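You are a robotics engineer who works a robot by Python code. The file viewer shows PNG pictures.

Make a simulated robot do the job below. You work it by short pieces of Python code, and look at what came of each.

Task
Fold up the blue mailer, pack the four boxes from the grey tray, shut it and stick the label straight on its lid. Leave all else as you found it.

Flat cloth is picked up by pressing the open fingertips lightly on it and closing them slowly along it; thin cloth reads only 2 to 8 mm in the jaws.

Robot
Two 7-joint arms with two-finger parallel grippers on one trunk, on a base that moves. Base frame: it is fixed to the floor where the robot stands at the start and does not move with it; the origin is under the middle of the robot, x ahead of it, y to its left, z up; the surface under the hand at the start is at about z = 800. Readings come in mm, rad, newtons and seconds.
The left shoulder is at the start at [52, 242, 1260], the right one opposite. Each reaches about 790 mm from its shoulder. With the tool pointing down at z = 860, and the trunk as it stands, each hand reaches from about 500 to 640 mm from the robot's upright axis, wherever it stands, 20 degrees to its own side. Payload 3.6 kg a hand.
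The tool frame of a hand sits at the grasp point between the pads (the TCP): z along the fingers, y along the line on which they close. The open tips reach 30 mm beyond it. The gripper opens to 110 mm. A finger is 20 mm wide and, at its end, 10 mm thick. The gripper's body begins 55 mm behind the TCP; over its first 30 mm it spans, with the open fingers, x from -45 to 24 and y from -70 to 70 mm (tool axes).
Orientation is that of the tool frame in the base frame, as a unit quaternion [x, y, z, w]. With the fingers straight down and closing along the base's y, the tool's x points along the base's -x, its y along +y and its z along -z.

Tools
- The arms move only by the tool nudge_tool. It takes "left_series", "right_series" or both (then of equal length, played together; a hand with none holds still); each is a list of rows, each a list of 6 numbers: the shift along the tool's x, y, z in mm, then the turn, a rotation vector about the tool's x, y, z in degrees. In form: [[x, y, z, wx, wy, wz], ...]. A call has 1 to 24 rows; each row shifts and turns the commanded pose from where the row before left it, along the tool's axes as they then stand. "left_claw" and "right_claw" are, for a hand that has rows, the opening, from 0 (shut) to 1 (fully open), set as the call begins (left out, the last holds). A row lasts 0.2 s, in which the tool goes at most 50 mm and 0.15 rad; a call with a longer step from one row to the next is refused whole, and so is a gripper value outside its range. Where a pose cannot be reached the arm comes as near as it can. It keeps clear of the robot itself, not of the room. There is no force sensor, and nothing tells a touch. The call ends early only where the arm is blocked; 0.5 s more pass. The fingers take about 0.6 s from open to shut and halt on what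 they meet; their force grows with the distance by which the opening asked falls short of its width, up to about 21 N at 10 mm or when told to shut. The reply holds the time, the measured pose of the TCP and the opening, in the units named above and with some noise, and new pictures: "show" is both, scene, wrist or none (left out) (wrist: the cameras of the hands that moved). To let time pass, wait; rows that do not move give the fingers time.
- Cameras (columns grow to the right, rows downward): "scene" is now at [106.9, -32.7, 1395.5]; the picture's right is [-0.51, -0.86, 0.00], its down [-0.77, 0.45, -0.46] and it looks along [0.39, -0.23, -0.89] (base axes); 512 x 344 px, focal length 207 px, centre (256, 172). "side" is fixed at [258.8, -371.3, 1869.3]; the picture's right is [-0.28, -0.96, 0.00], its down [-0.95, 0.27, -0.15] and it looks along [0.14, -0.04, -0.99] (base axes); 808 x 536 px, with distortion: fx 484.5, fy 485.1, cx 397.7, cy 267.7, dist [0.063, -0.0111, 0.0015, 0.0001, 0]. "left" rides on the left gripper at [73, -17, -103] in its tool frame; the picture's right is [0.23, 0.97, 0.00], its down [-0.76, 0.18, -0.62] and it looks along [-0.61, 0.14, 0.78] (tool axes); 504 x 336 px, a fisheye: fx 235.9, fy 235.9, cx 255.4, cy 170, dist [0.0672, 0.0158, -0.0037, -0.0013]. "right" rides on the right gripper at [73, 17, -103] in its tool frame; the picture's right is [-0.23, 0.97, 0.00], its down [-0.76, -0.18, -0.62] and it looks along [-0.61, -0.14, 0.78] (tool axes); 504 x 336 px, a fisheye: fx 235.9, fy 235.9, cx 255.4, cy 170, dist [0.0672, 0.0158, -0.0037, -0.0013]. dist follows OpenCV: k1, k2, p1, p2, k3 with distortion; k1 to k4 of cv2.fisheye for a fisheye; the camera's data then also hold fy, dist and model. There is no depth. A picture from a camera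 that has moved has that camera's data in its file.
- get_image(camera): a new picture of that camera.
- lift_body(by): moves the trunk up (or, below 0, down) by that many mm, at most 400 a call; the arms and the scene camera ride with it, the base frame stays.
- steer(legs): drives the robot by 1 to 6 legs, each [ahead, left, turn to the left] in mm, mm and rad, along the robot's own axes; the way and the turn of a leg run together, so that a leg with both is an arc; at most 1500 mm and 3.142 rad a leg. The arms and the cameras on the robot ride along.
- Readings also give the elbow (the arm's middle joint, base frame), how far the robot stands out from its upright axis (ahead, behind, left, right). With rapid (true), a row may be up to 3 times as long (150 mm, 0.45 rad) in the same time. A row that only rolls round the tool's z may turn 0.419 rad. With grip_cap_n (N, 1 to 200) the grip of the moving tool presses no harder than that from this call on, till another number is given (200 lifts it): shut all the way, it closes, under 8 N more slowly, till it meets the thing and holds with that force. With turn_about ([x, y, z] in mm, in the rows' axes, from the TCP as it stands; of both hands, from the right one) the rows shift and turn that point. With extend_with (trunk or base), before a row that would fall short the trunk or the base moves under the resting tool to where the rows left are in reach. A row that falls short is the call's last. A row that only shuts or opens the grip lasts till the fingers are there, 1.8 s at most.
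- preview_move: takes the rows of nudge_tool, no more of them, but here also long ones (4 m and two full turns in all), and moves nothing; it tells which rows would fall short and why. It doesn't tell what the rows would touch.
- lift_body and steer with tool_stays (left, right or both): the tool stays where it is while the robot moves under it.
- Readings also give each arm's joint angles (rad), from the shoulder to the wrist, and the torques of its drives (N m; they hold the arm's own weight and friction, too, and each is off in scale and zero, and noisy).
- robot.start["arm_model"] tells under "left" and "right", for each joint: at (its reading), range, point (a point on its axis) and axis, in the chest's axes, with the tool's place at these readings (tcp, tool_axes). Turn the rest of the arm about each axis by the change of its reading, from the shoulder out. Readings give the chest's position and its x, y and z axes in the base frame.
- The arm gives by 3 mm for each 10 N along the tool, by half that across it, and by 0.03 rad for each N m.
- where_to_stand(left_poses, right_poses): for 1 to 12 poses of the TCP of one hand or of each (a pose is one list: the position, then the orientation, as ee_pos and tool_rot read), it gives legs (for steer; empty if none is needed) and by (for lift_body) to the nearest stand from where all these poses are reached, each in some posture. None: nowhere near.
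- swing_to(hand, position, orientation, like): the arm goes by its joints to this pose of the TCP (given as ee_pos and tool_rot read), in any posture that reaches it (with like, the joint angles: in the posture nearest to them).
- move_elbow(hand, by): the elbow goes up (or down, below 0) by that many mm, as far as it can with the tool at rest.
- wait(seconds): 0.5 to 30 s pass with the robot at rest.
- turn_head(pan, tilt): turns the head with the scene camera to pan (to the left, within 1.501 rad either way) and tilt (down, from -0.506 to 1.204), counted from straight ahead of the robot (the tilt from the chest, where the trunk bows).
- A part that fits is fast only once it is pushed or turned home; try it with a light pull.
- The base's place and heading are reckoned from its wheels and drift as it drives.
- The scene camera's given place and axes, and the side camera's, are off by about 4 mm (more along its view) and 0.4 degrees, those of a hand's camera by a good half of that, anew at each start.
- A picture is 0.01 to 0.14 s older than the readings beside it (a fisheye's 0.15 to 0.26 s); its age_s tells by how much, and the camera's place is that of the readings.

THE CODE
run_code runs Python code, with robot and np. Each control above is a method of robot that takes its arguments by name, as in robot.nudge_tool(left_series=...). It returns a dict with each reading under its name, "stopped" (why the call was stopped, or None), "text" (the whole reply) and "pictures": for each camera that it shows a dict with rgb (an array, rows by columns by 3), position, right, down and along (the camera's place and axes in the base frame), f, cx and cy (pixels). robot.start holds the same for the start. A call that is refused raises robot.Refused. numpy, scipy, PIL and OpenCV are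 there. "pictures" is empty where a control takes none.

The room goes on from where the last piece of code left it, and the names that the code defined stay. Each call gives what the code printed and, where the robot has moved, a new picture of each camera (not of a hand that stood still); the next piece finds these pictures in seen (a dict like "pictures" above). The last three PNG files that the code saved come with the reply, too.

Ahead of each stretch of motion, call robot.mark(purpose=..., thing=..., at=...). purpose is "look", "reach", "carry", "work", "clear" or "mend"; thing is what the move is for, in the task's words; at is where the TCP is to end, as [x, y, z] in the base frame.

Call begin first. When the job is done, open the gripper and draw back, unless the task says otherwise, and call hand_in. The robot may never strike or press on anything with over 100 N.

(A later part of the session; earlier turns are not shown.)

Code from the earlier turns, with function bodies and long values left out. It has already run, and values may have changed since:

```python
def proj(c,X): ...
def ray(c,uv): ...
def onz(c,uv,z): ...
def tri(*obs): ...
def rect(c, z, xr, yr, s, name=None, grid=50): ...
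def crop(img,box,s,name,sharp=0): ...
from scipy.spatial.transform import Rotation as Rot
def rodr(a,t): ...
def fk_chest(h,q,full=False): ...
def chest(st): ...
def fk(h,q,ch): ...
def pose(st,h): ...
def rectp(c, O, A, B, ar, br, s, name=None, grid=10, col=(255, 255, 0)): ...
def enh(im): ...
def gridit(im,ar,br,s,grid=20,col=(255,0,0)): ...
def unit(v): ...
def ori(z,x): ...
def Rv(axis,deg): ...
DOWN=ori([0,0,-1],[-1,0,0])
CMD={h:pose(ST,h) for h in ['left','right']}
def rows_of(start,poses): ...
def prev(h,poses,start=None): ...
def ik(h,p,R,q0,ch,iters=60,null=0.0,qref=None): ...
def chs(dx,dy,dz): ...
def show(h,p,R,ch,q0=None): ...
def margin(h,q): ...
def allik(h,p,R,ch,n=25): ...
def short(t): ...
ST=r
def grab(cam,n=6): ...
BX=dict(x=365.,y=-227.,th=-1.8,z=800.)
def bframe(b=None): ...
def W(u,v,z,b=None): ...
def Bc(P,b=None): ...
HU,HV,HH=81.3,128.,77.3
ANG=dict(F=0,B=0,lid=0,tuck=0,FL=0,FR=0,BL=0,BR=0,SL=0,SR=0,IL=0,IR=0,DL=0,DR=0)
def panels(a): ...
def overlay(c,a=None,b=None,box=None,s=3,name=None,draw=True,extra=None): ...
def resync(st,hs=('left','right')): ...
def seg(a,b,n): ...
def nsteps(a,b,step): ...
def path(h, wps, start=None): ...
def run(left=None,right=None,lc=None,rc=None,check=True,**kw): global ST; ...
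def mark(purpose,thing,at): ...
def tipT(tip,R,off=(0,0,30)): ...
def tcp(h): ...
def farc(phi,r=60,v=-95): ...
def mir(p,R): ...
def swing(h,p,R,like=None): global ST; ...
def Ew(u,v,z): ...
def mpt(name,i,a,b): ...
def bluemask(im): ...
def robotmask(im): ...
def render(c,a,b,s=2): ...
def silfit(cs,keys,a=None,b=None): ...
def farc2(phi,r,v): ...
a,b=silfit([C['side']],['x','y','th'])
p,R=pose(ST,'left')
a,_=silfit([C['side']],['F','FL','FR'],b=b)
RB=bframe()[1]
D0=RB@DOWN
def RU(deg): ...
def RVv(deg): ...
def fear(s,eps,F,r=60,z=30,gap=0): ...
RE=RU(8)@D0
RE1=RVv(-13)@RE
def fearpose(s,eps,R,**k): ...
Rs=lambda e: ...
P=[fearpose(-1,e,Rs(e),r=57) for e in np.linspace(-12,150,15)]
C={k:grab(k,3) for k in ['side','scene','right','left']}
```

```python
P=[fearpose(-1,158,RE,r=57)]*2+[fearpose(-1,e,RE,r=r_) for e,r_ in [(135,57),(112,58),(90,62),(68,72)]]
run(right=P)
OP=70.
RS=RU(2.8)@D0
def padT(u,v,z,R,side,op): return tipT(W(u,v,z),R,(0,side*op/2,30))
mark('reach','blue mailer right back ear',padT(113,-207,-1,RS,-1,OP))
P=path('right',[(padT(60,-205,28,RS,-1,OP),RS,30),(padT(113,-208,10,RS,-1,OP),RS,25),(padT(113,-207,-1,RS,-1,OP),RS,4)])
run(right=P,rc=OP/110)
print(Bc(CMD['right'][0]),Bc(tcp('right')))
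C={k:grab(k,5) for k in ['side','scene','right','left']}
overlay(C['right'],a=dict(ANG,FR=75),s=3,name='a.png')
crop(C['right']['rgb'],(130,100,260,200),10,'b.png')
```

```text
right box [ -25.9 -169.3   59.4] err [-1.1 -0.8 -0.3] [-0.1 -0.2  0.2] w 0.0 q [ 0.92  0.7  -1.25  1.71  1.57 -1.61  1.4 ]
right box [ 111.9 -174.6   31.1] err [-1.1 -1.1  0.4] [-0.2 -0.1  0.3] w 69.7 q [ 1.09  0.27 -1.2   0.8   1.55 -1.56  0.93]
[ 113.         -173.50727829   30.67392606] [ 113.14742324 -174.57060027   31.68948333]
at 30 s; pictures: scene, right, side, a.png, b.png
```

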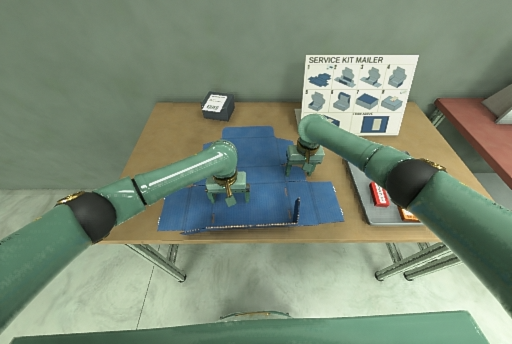

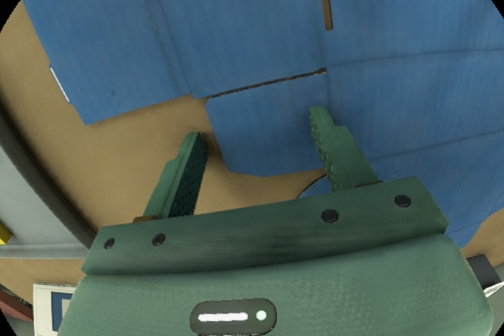

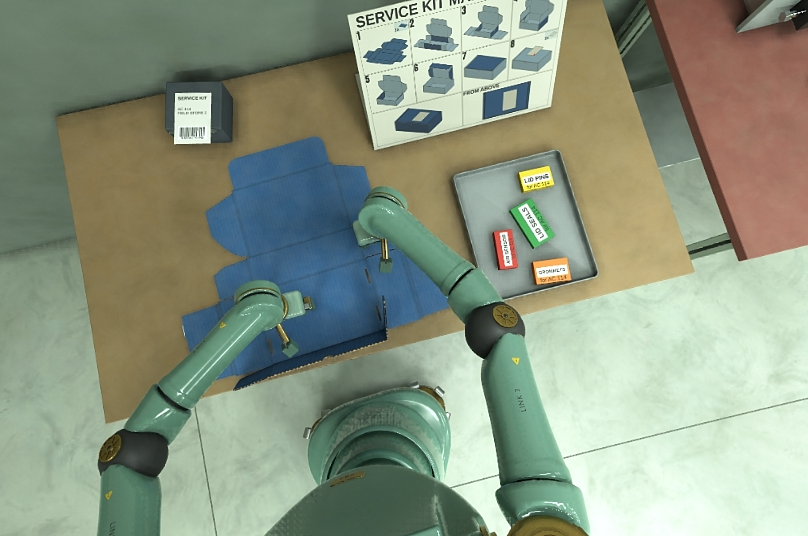

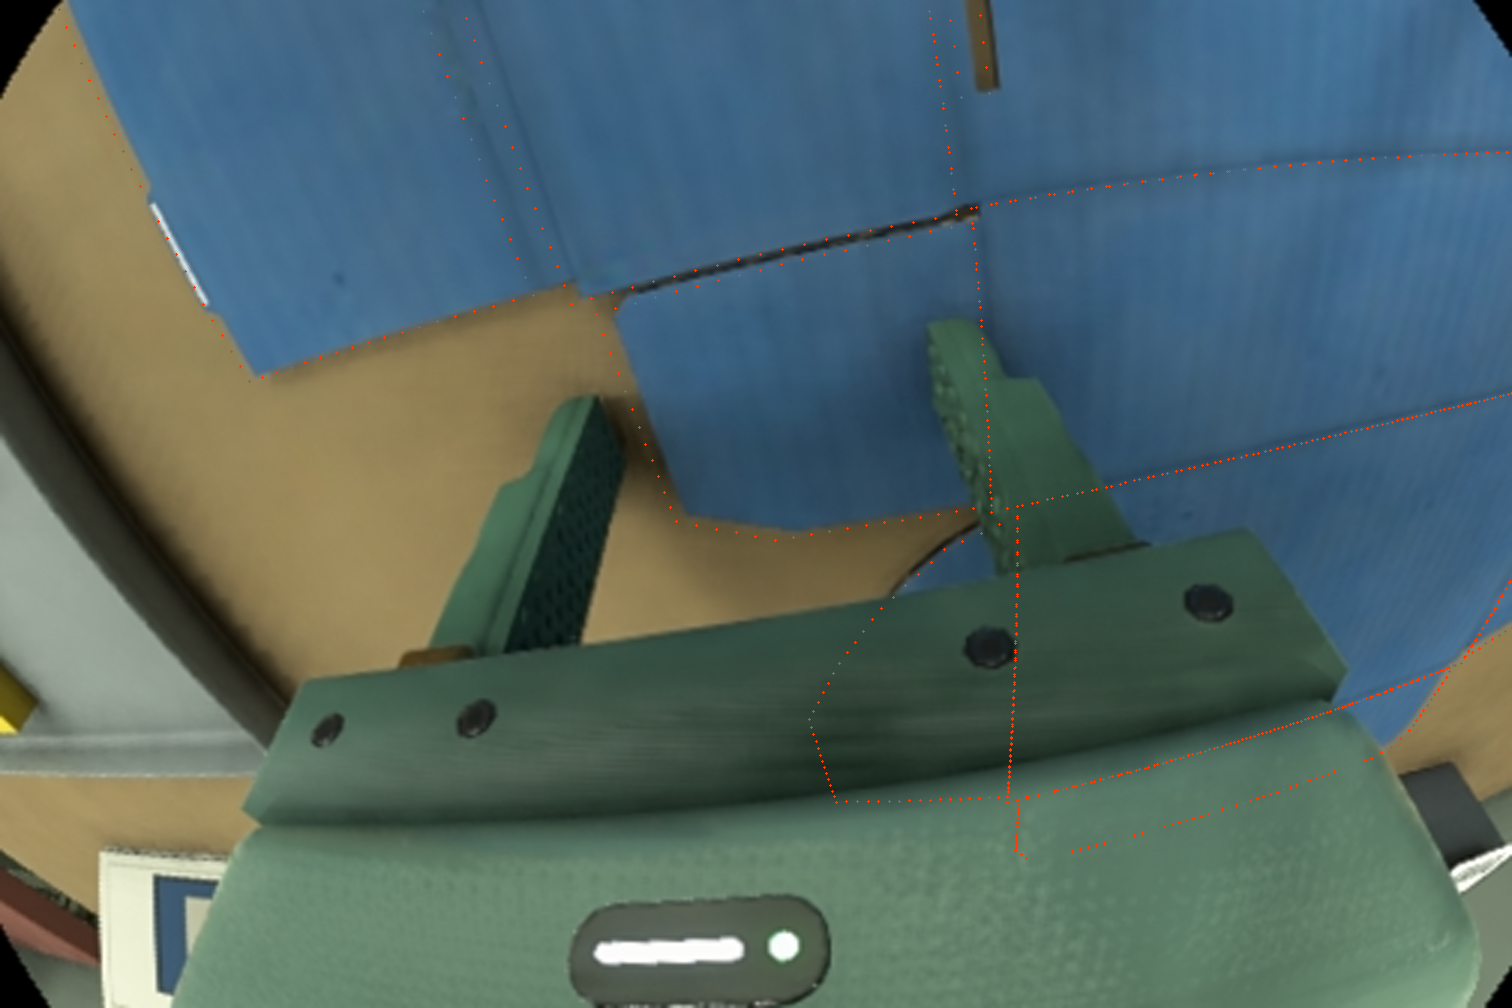

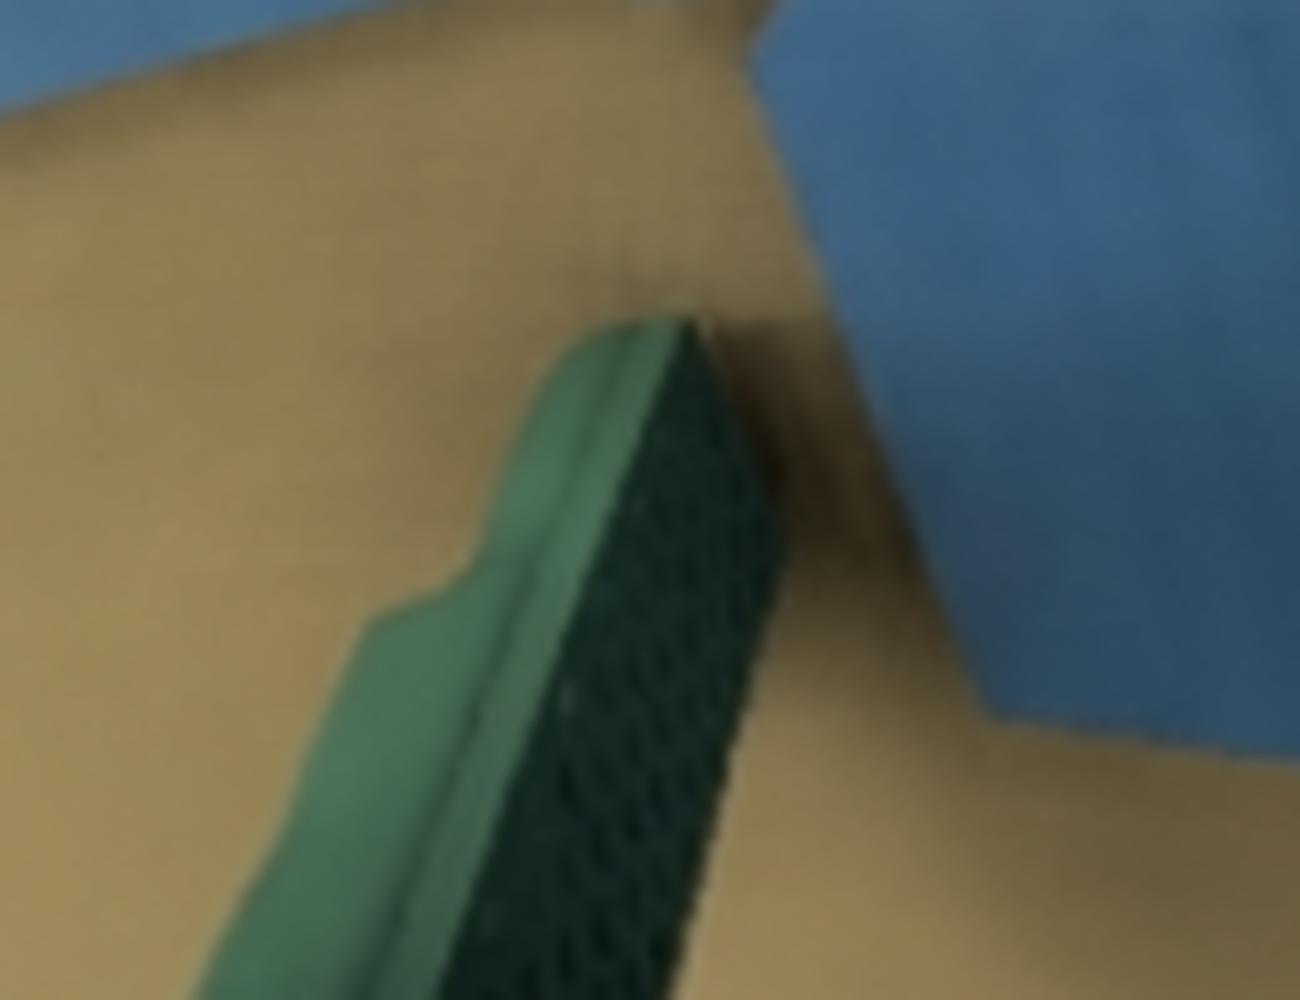

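```python
c=C['right']
def px(x,y,box,s): return (box[0]+(x+0.5)/s-0.5, box[1]+(y+0.5)/s-0.5)
bx=(130,100)
for n,q in [('pad front',(695,318)),('pad back',(788,530)),('edge1',(830,310)),('edge2',(915,530)),('corner',(988,712))]:
    print(n,Bc(onz(c,px(*q,bx,10),800.5)).round(1))
a,_=silfit([C['side']],['F','FR'],a=dict(ANG,FR=75),b=b)
overlay(C['side'],a=dict(ANG,FR=75),b=b,box=(300,230,480,380),s=6,name='a.png')
overlay(C['left'],a=dict(ANG,FR=75),s=3,name='b.png')
```

```text
pad front [ 103.6 -208.1   -0.5]
pad back [ 120.9 -207.7   -0.5]
edge1 [ 105.4 -199.4   -0.5]
edge2 [ 123.2 -199.2   -0.5]
corner [ 139.7 -199.    -0.5]
{'F': 75.9, 'FR': 89.1} 2980
at 30 s; pictures: a.png, b.png
```

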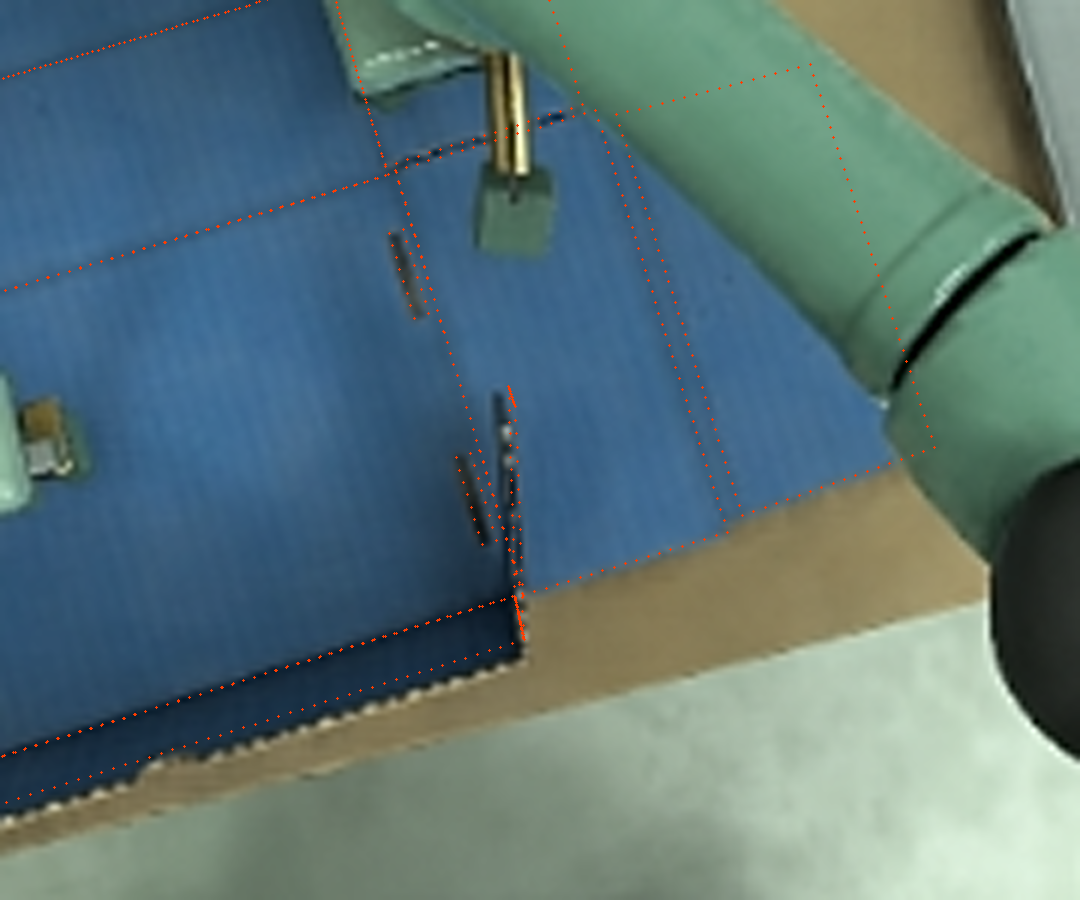

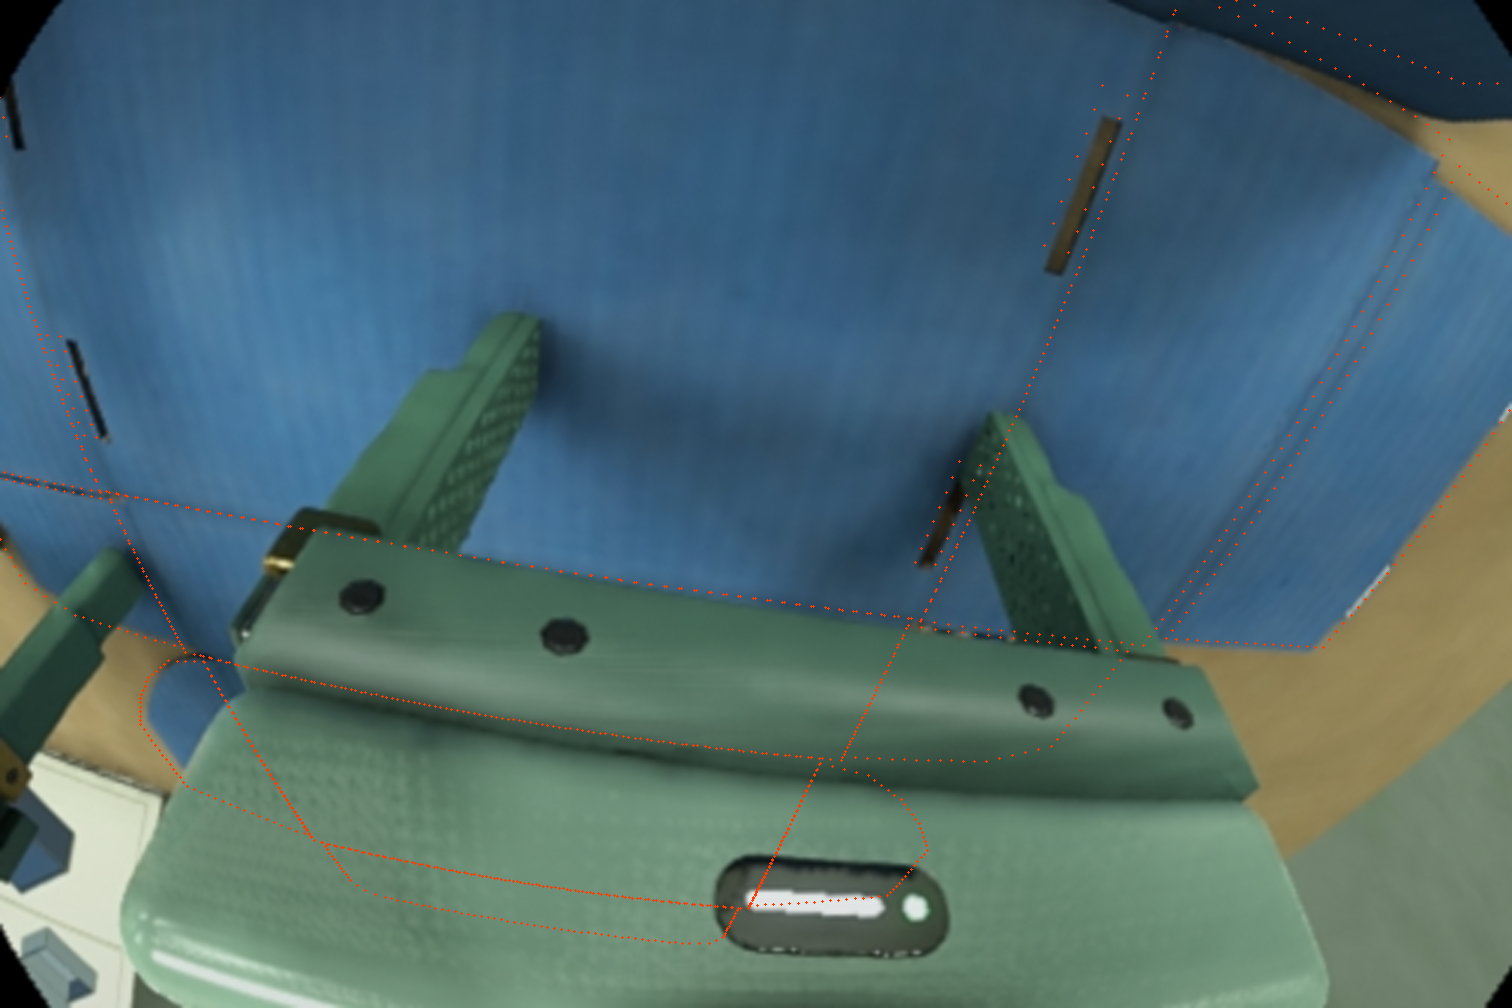

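```python
ANG.update(F=73,FR=78)
def bear(eps,r,R,op,s=-1,v0=121.5,z0=-1.7,u=113):
    e=np.radians(eps); return (padT(u,s*(v0+r*np.cos(e)),z0+r*np.sin(e),R,s,op),R)
P=[bear(0,r_,RS,OP) for r_ in (82,78,76,74.3,74.3)]+[bear(e,74.3,RS,OP) for e in (3,7,12,18,25,32)]
mark('work','blue mailer right back ear',bear(150,66,RS,30)[0])
run(right=P)
C={k:grab(k,3) for k in ['side','right']}
overlay(C['right'],a=dict(ANG,BR=32),s=3,name='a.png')
```

```text
right box [ 113.3 -154.2   70.3] err [ 0.3 -3.2  1. ] [-0.7 -0.3  0.1] w 71.1 q [ 1.14  0.28 -1.2   0.93  1.59 -1.69  1.09]
at 33 s; pictures: scene, right, side, a.png
```

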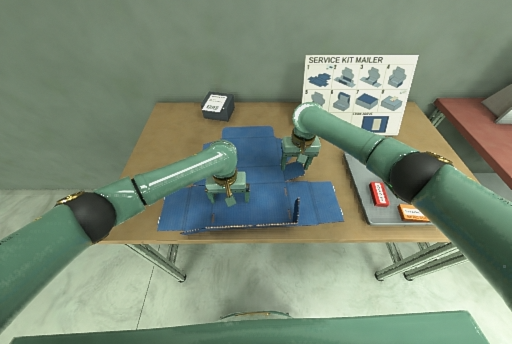

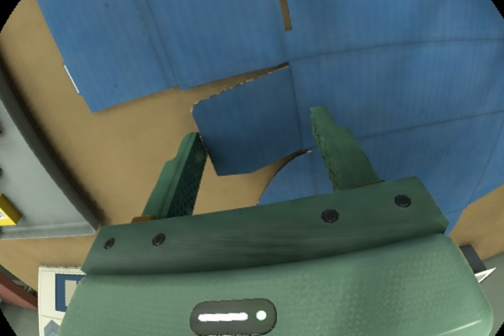

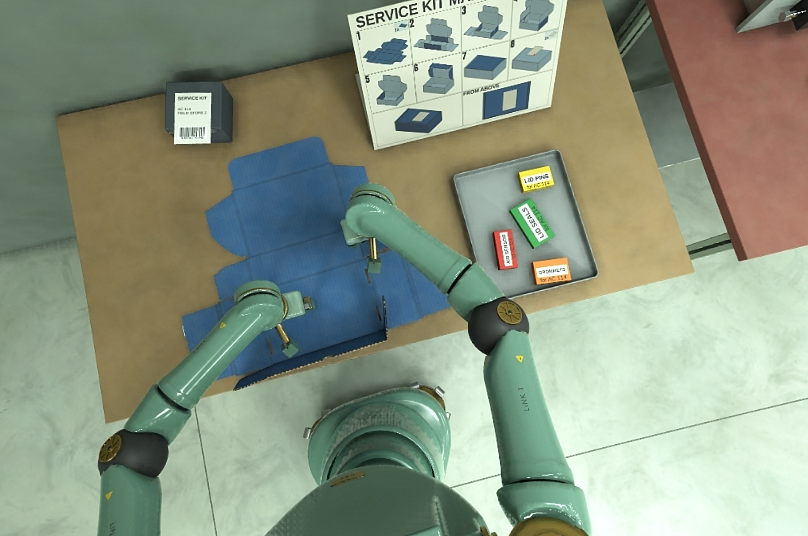

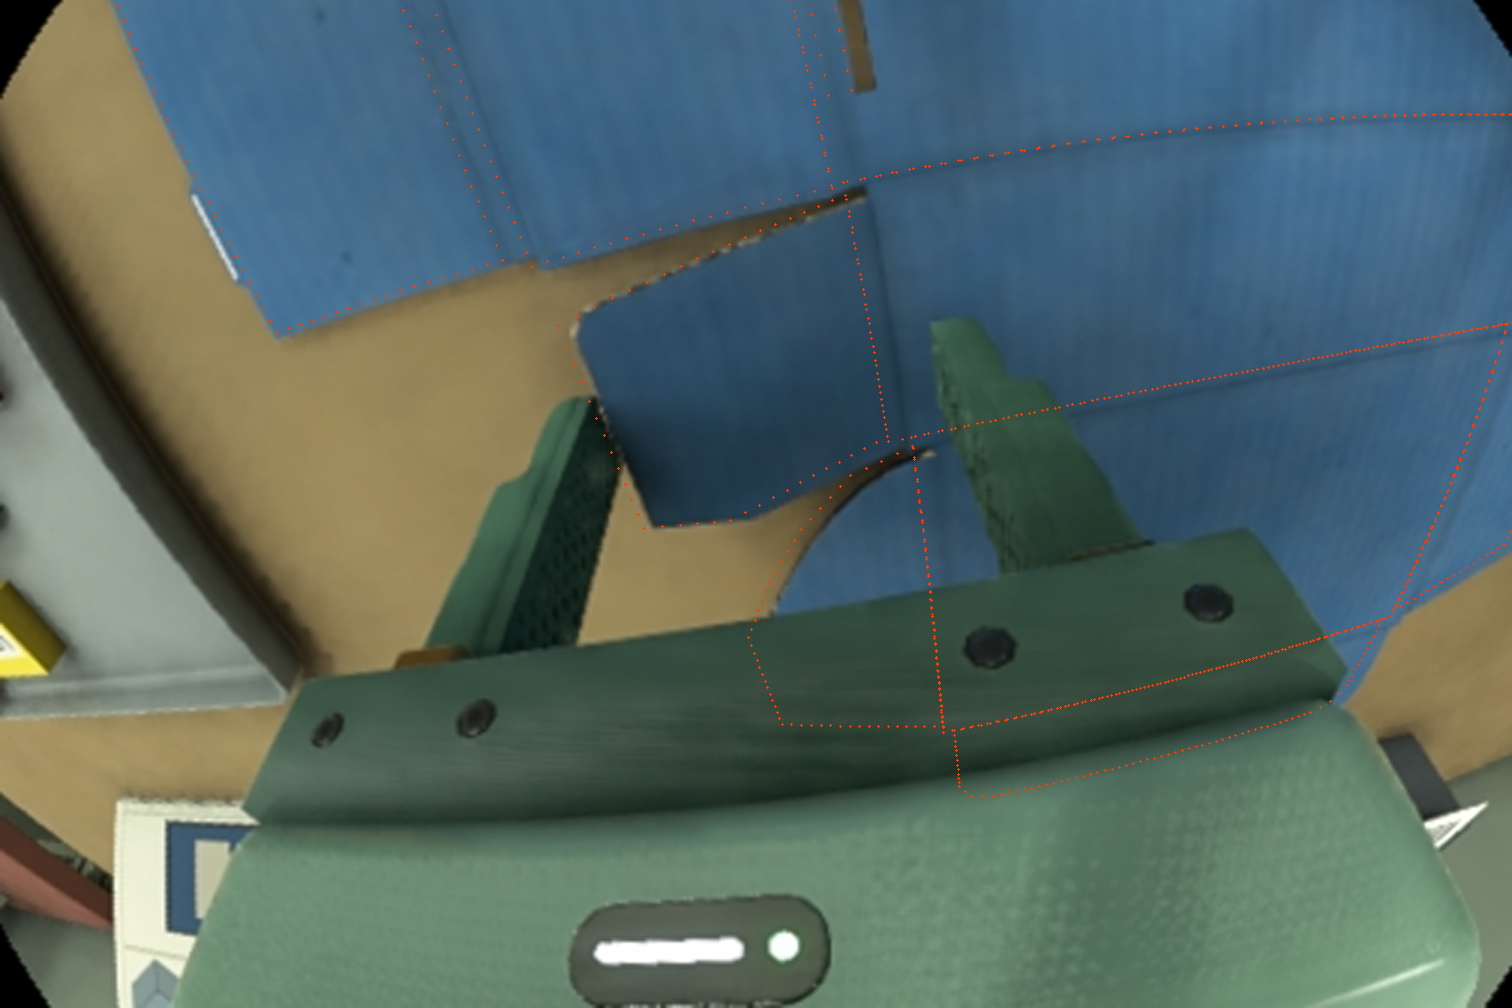

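```python
spec=[(40,74.8,3),(48,74.5,5),(57,73,8),(67,70,11),(78,67,14),(90,65,17),(103,65,20),(116,65,22),(129,65,24),(141,65,25),(152,65,25),(152,65,25)]
P=[bear(e,r_,RU(l)@D0,OP) for e,r_,l in spec]
run(right=P)
C={k:grab(k,2) for k in ['side','right']}
overlay(C['right'],a=dict(ANG,BR=154),s=3,name='a.png')
spec=[(133,66,22),(114,68,18),(96,71,14),(80,78,10),(74,98,5)]
P=[bear(e,r_,RU(l)@D0,OP) for e,r_,l in spec]
mark('clear','blue mailer right back ear',P[-1][0])
run(right=P)
C={k:grab(k,4) for k in ['side','right','left','scene']}
overlay(C['right'],a=dict(ANG,BR=78),s=3,name='b.png')
```

```text
right box [112.4 -45.5  69.8] err [-0.6 -0.4 -1. ] [ 0.1 -0.4 -0. ] w 69.9 q [ 1.07  0.15 -1.04  0.82  1.68 -1.46  0.87]
right box [ 112.8 -117.4  125.7] err [-0.2 -1.1  0.3] [-0.1 -0.  -0.3] w 69.8 q [ 1.21  0.28 -1.2   1.03  1.71 -1.8   1.23]
at 37 s; pictures: scene, right, side, a.png, b.png
```

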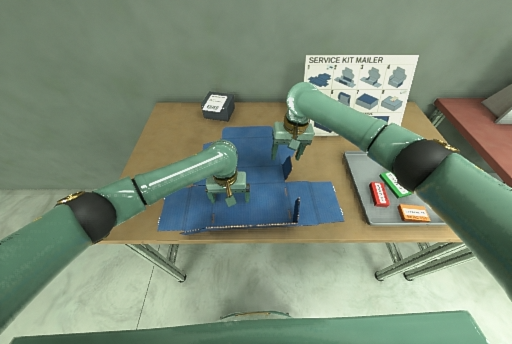

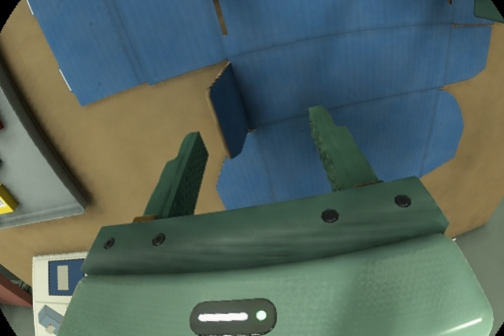

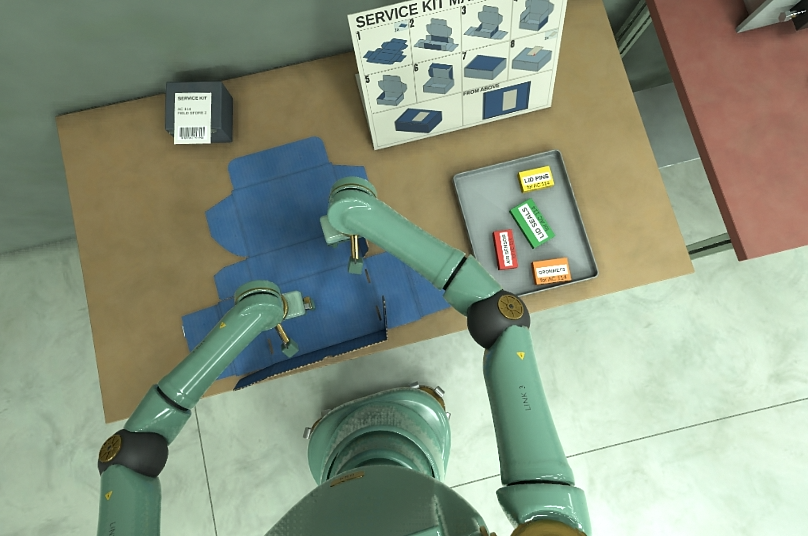

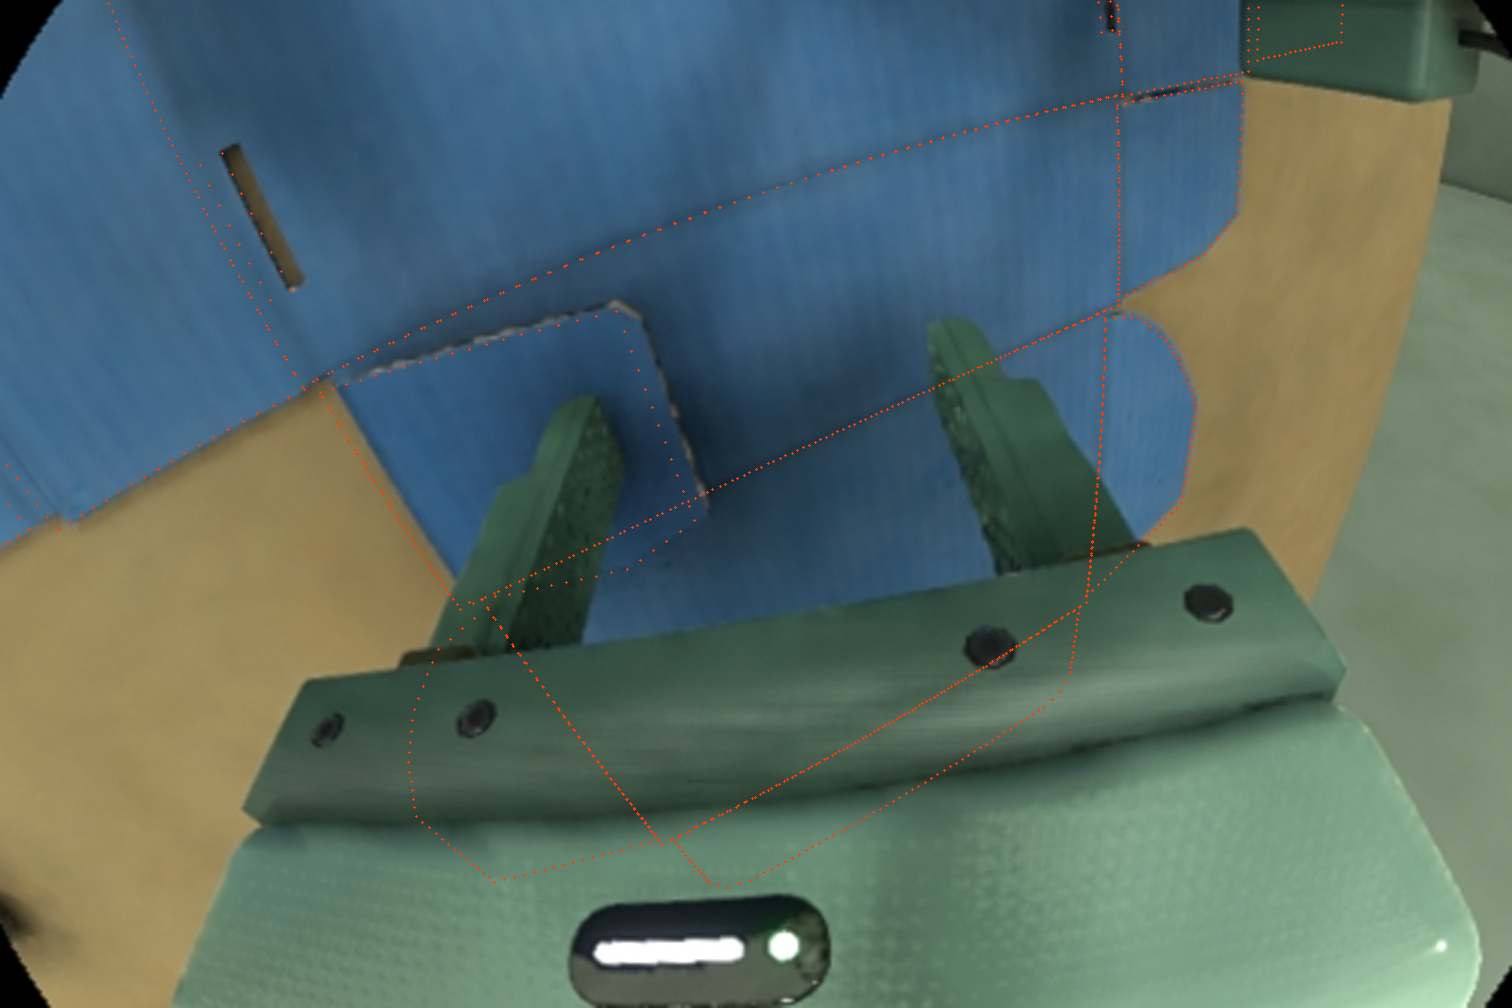

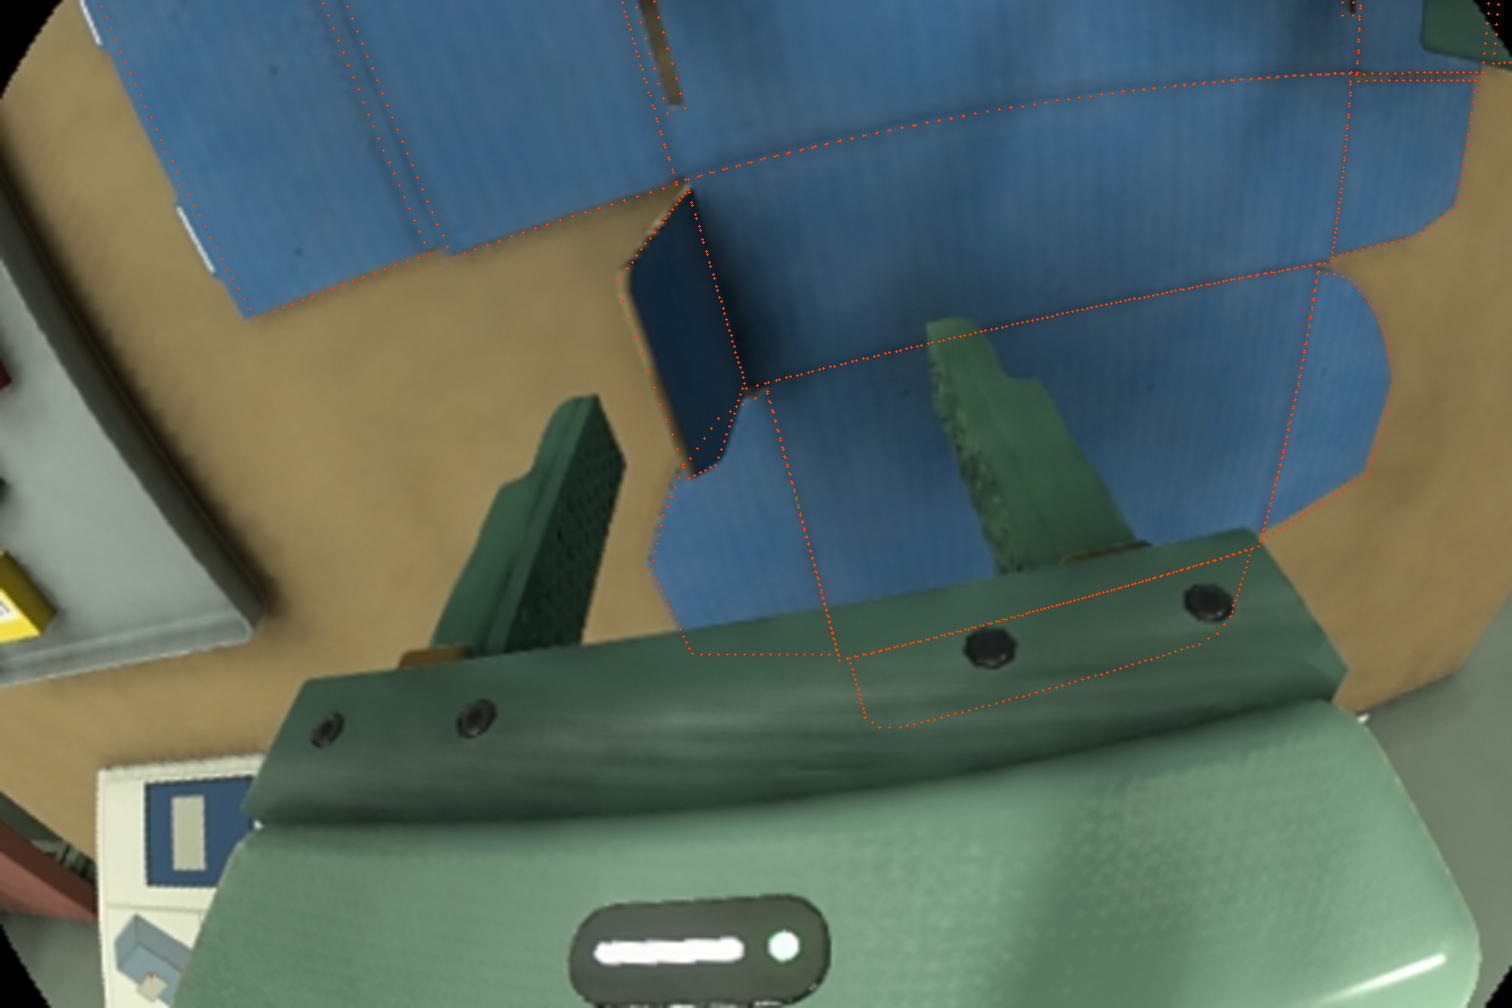

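```python
ANG.update(BR=76)
a,b=silfit([C['side']],['x','y','th']); BX.update(x=b['x']-0.6,y=b['y']-1.4,th=b['th']-0.2); RB=bframe()[1]; D0=RB@DOWN
def resamp(P,start,n):
    # spread a pose list over n rows, evenly in index
    Q=[start]+list(P); out=[]
    for t in np.linspace(0,len(P),n+1)[1:]:
        i=min(int(t),len(P)-1); f=t-i; a_,b_=Q[i],Q[i+1]
        out.append((a_[0]+(b_[0]-a_[0])*f,a_[1]@Rot.from_rotvec(Rot.from_matrix(a_[1].T@b_[1]).as_rotvec()*f).as_matrix()))
    return out
def both(L,R_):
    n=max(len(L),len(R_)); return dict(left=resamp(L,CMD['left'],n),right=resamp(R_,CMD['right'],n))
RP=RVv(-8)@D0
Rr=path('right',[(tipT(W(55,-85,80),D0),D0,25),(tipT(W(3,-56,15),RP),RP,25),(tipT(W(0,-55,-3.5),RP),RP,6)])
LE=RU(-8)@D0; Ls=lambda e: RVv(-17*np.clip(1-e/100,0,1))@LE
def fearpose(s,eps,R,F=73,**k): return (tipT(fear(s,eps,F,**k),R),R)
Ll=path('left',[(tipT(W(10,85,45),D0),D0,28),(tipT(W(-45,140,98),LE),LE,35),(tipT(W(-115,176,100),Ls(0)),Ls(0),35),(tipT(W(-133,181,70),Ls(0)),Ls(0),25),fearpose(1,-9,Ls(0),r=57,gap=6)+(22,)])
mark('reach','blue mailer left front ear',Ll[-1][0])
run(**both(Ll,Rr),lc=0)
C={k:grab(k,2) for k in ['side','right','left','scene']}
overlay(C['left'],s=3,name='a.png')
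```

```text
{'x': 372.7, 'y': -226.0, 'th': 1.0} 3024
left box [-126.5  184.1   56.9] err [-0.4  1.4 -1.5] [ 0.1 -0.  -0.1] w 0.0 q [ 0.61  0.89 -1.26  2.23  0.96 -1.55  1.74]
right box [ -3.1 -54.2  33.4] err [1.1 0.8 7.2] [-0.  -0.4 -0.3] w 69.1 q [ 0.98  0.32 -1.4   1.49  1.31 -1.67  1.67]
at 40 s; pictures: scene, right, left, side, a.png
```

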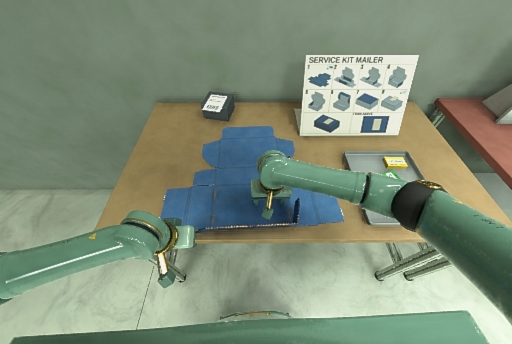

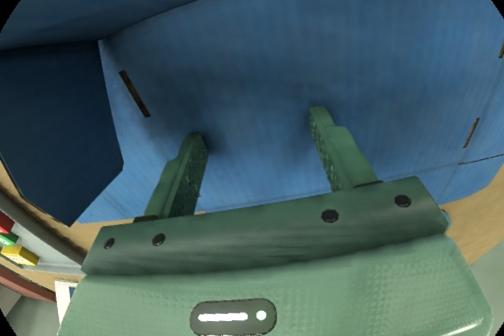

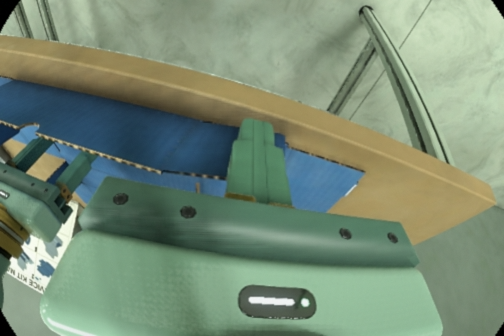

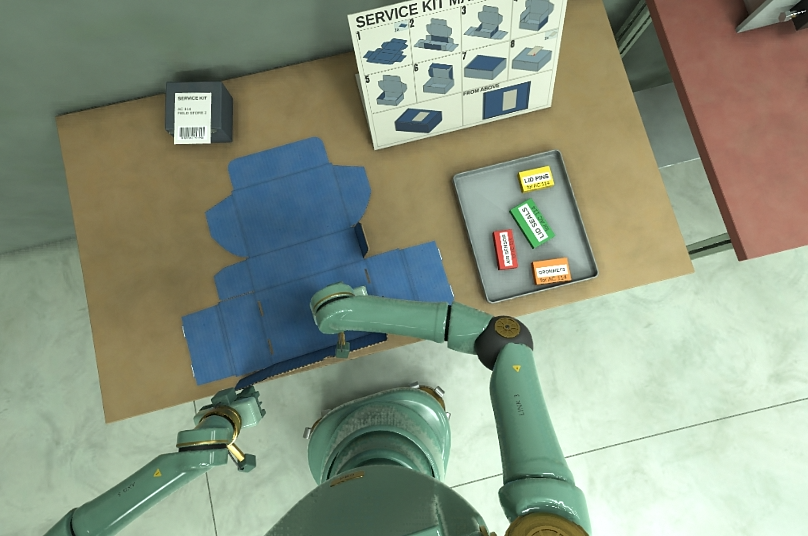

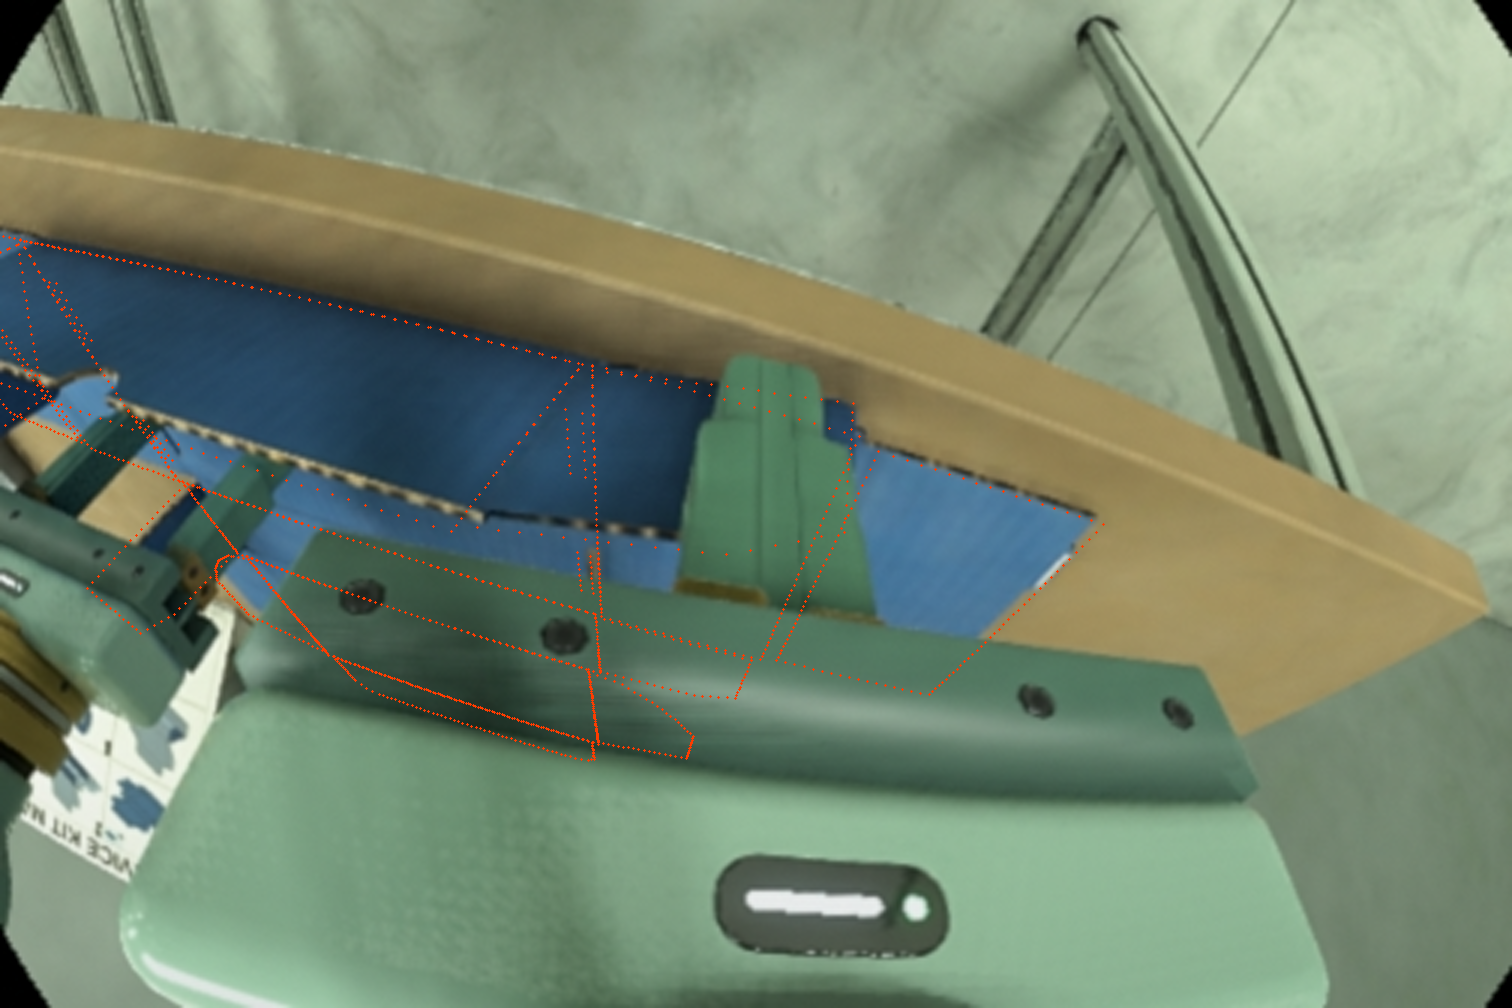

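```python
Fe=lambda e: 75-6*np.clip((e-100)/50,0,1)
P=[fearpose(1,e,Ls(e),F=Fe(e),r=57) for e in np.linspace(-2,159,15)]
mark('work','blue mailer left front ear',P[-1][0])
P+=[P[-1]]*2+[fearpose(1,e,LE,F=Fe(e),r=r_) for e,r_ in [(135,57),(112,58),(90,62),(68,72)]]
run(left=P)
LS=RU(-2.8)@D0
mark('reach','blue mailer left back ear',padT(113,207,-1.5,LS,1,OP))
P=path('left',[(padT(60,205,28,LS,1,OP),LS,30),(padT(113,208,10,LS,1,OP),LS,25),(padT(113,207,-1.5,LS,1,OP),LS,4)])
run(left=P,lc=OP/110)
print(Bc(CMD['left'][0]),Bc(tcp('left')))
C={k:grab(k,4) for k in ['side','scene','right','left']}
ANG.update(FL=77)
overlay(C['left'],s=3,name='a.png')
crop(C['left']['rgb'],(250,100,380,200),10,'b.png')
```

```text
left box [-25.1 169.1  60.2] err [0.2 0.6 0.5] [ 0.1 -0.1 -0.2] w 0.0 q [ 0.89  0.66 -1.21  1.72  1.55 -1.67  1.47]
left box [112.2 174.4  30.6] err [-0.8  0.9  0.4] [ 0.2 -0.1 -0.1] w 70.4 q [ 1.08  0.26 -1.17  0.83  1.51 -1.59  0.99]
[113.         173.50727829  30.17392606] [111.82892432 173.69309406  31.43860015]
at 46 s; pictures: scene, left, side, a.png, b.png
```

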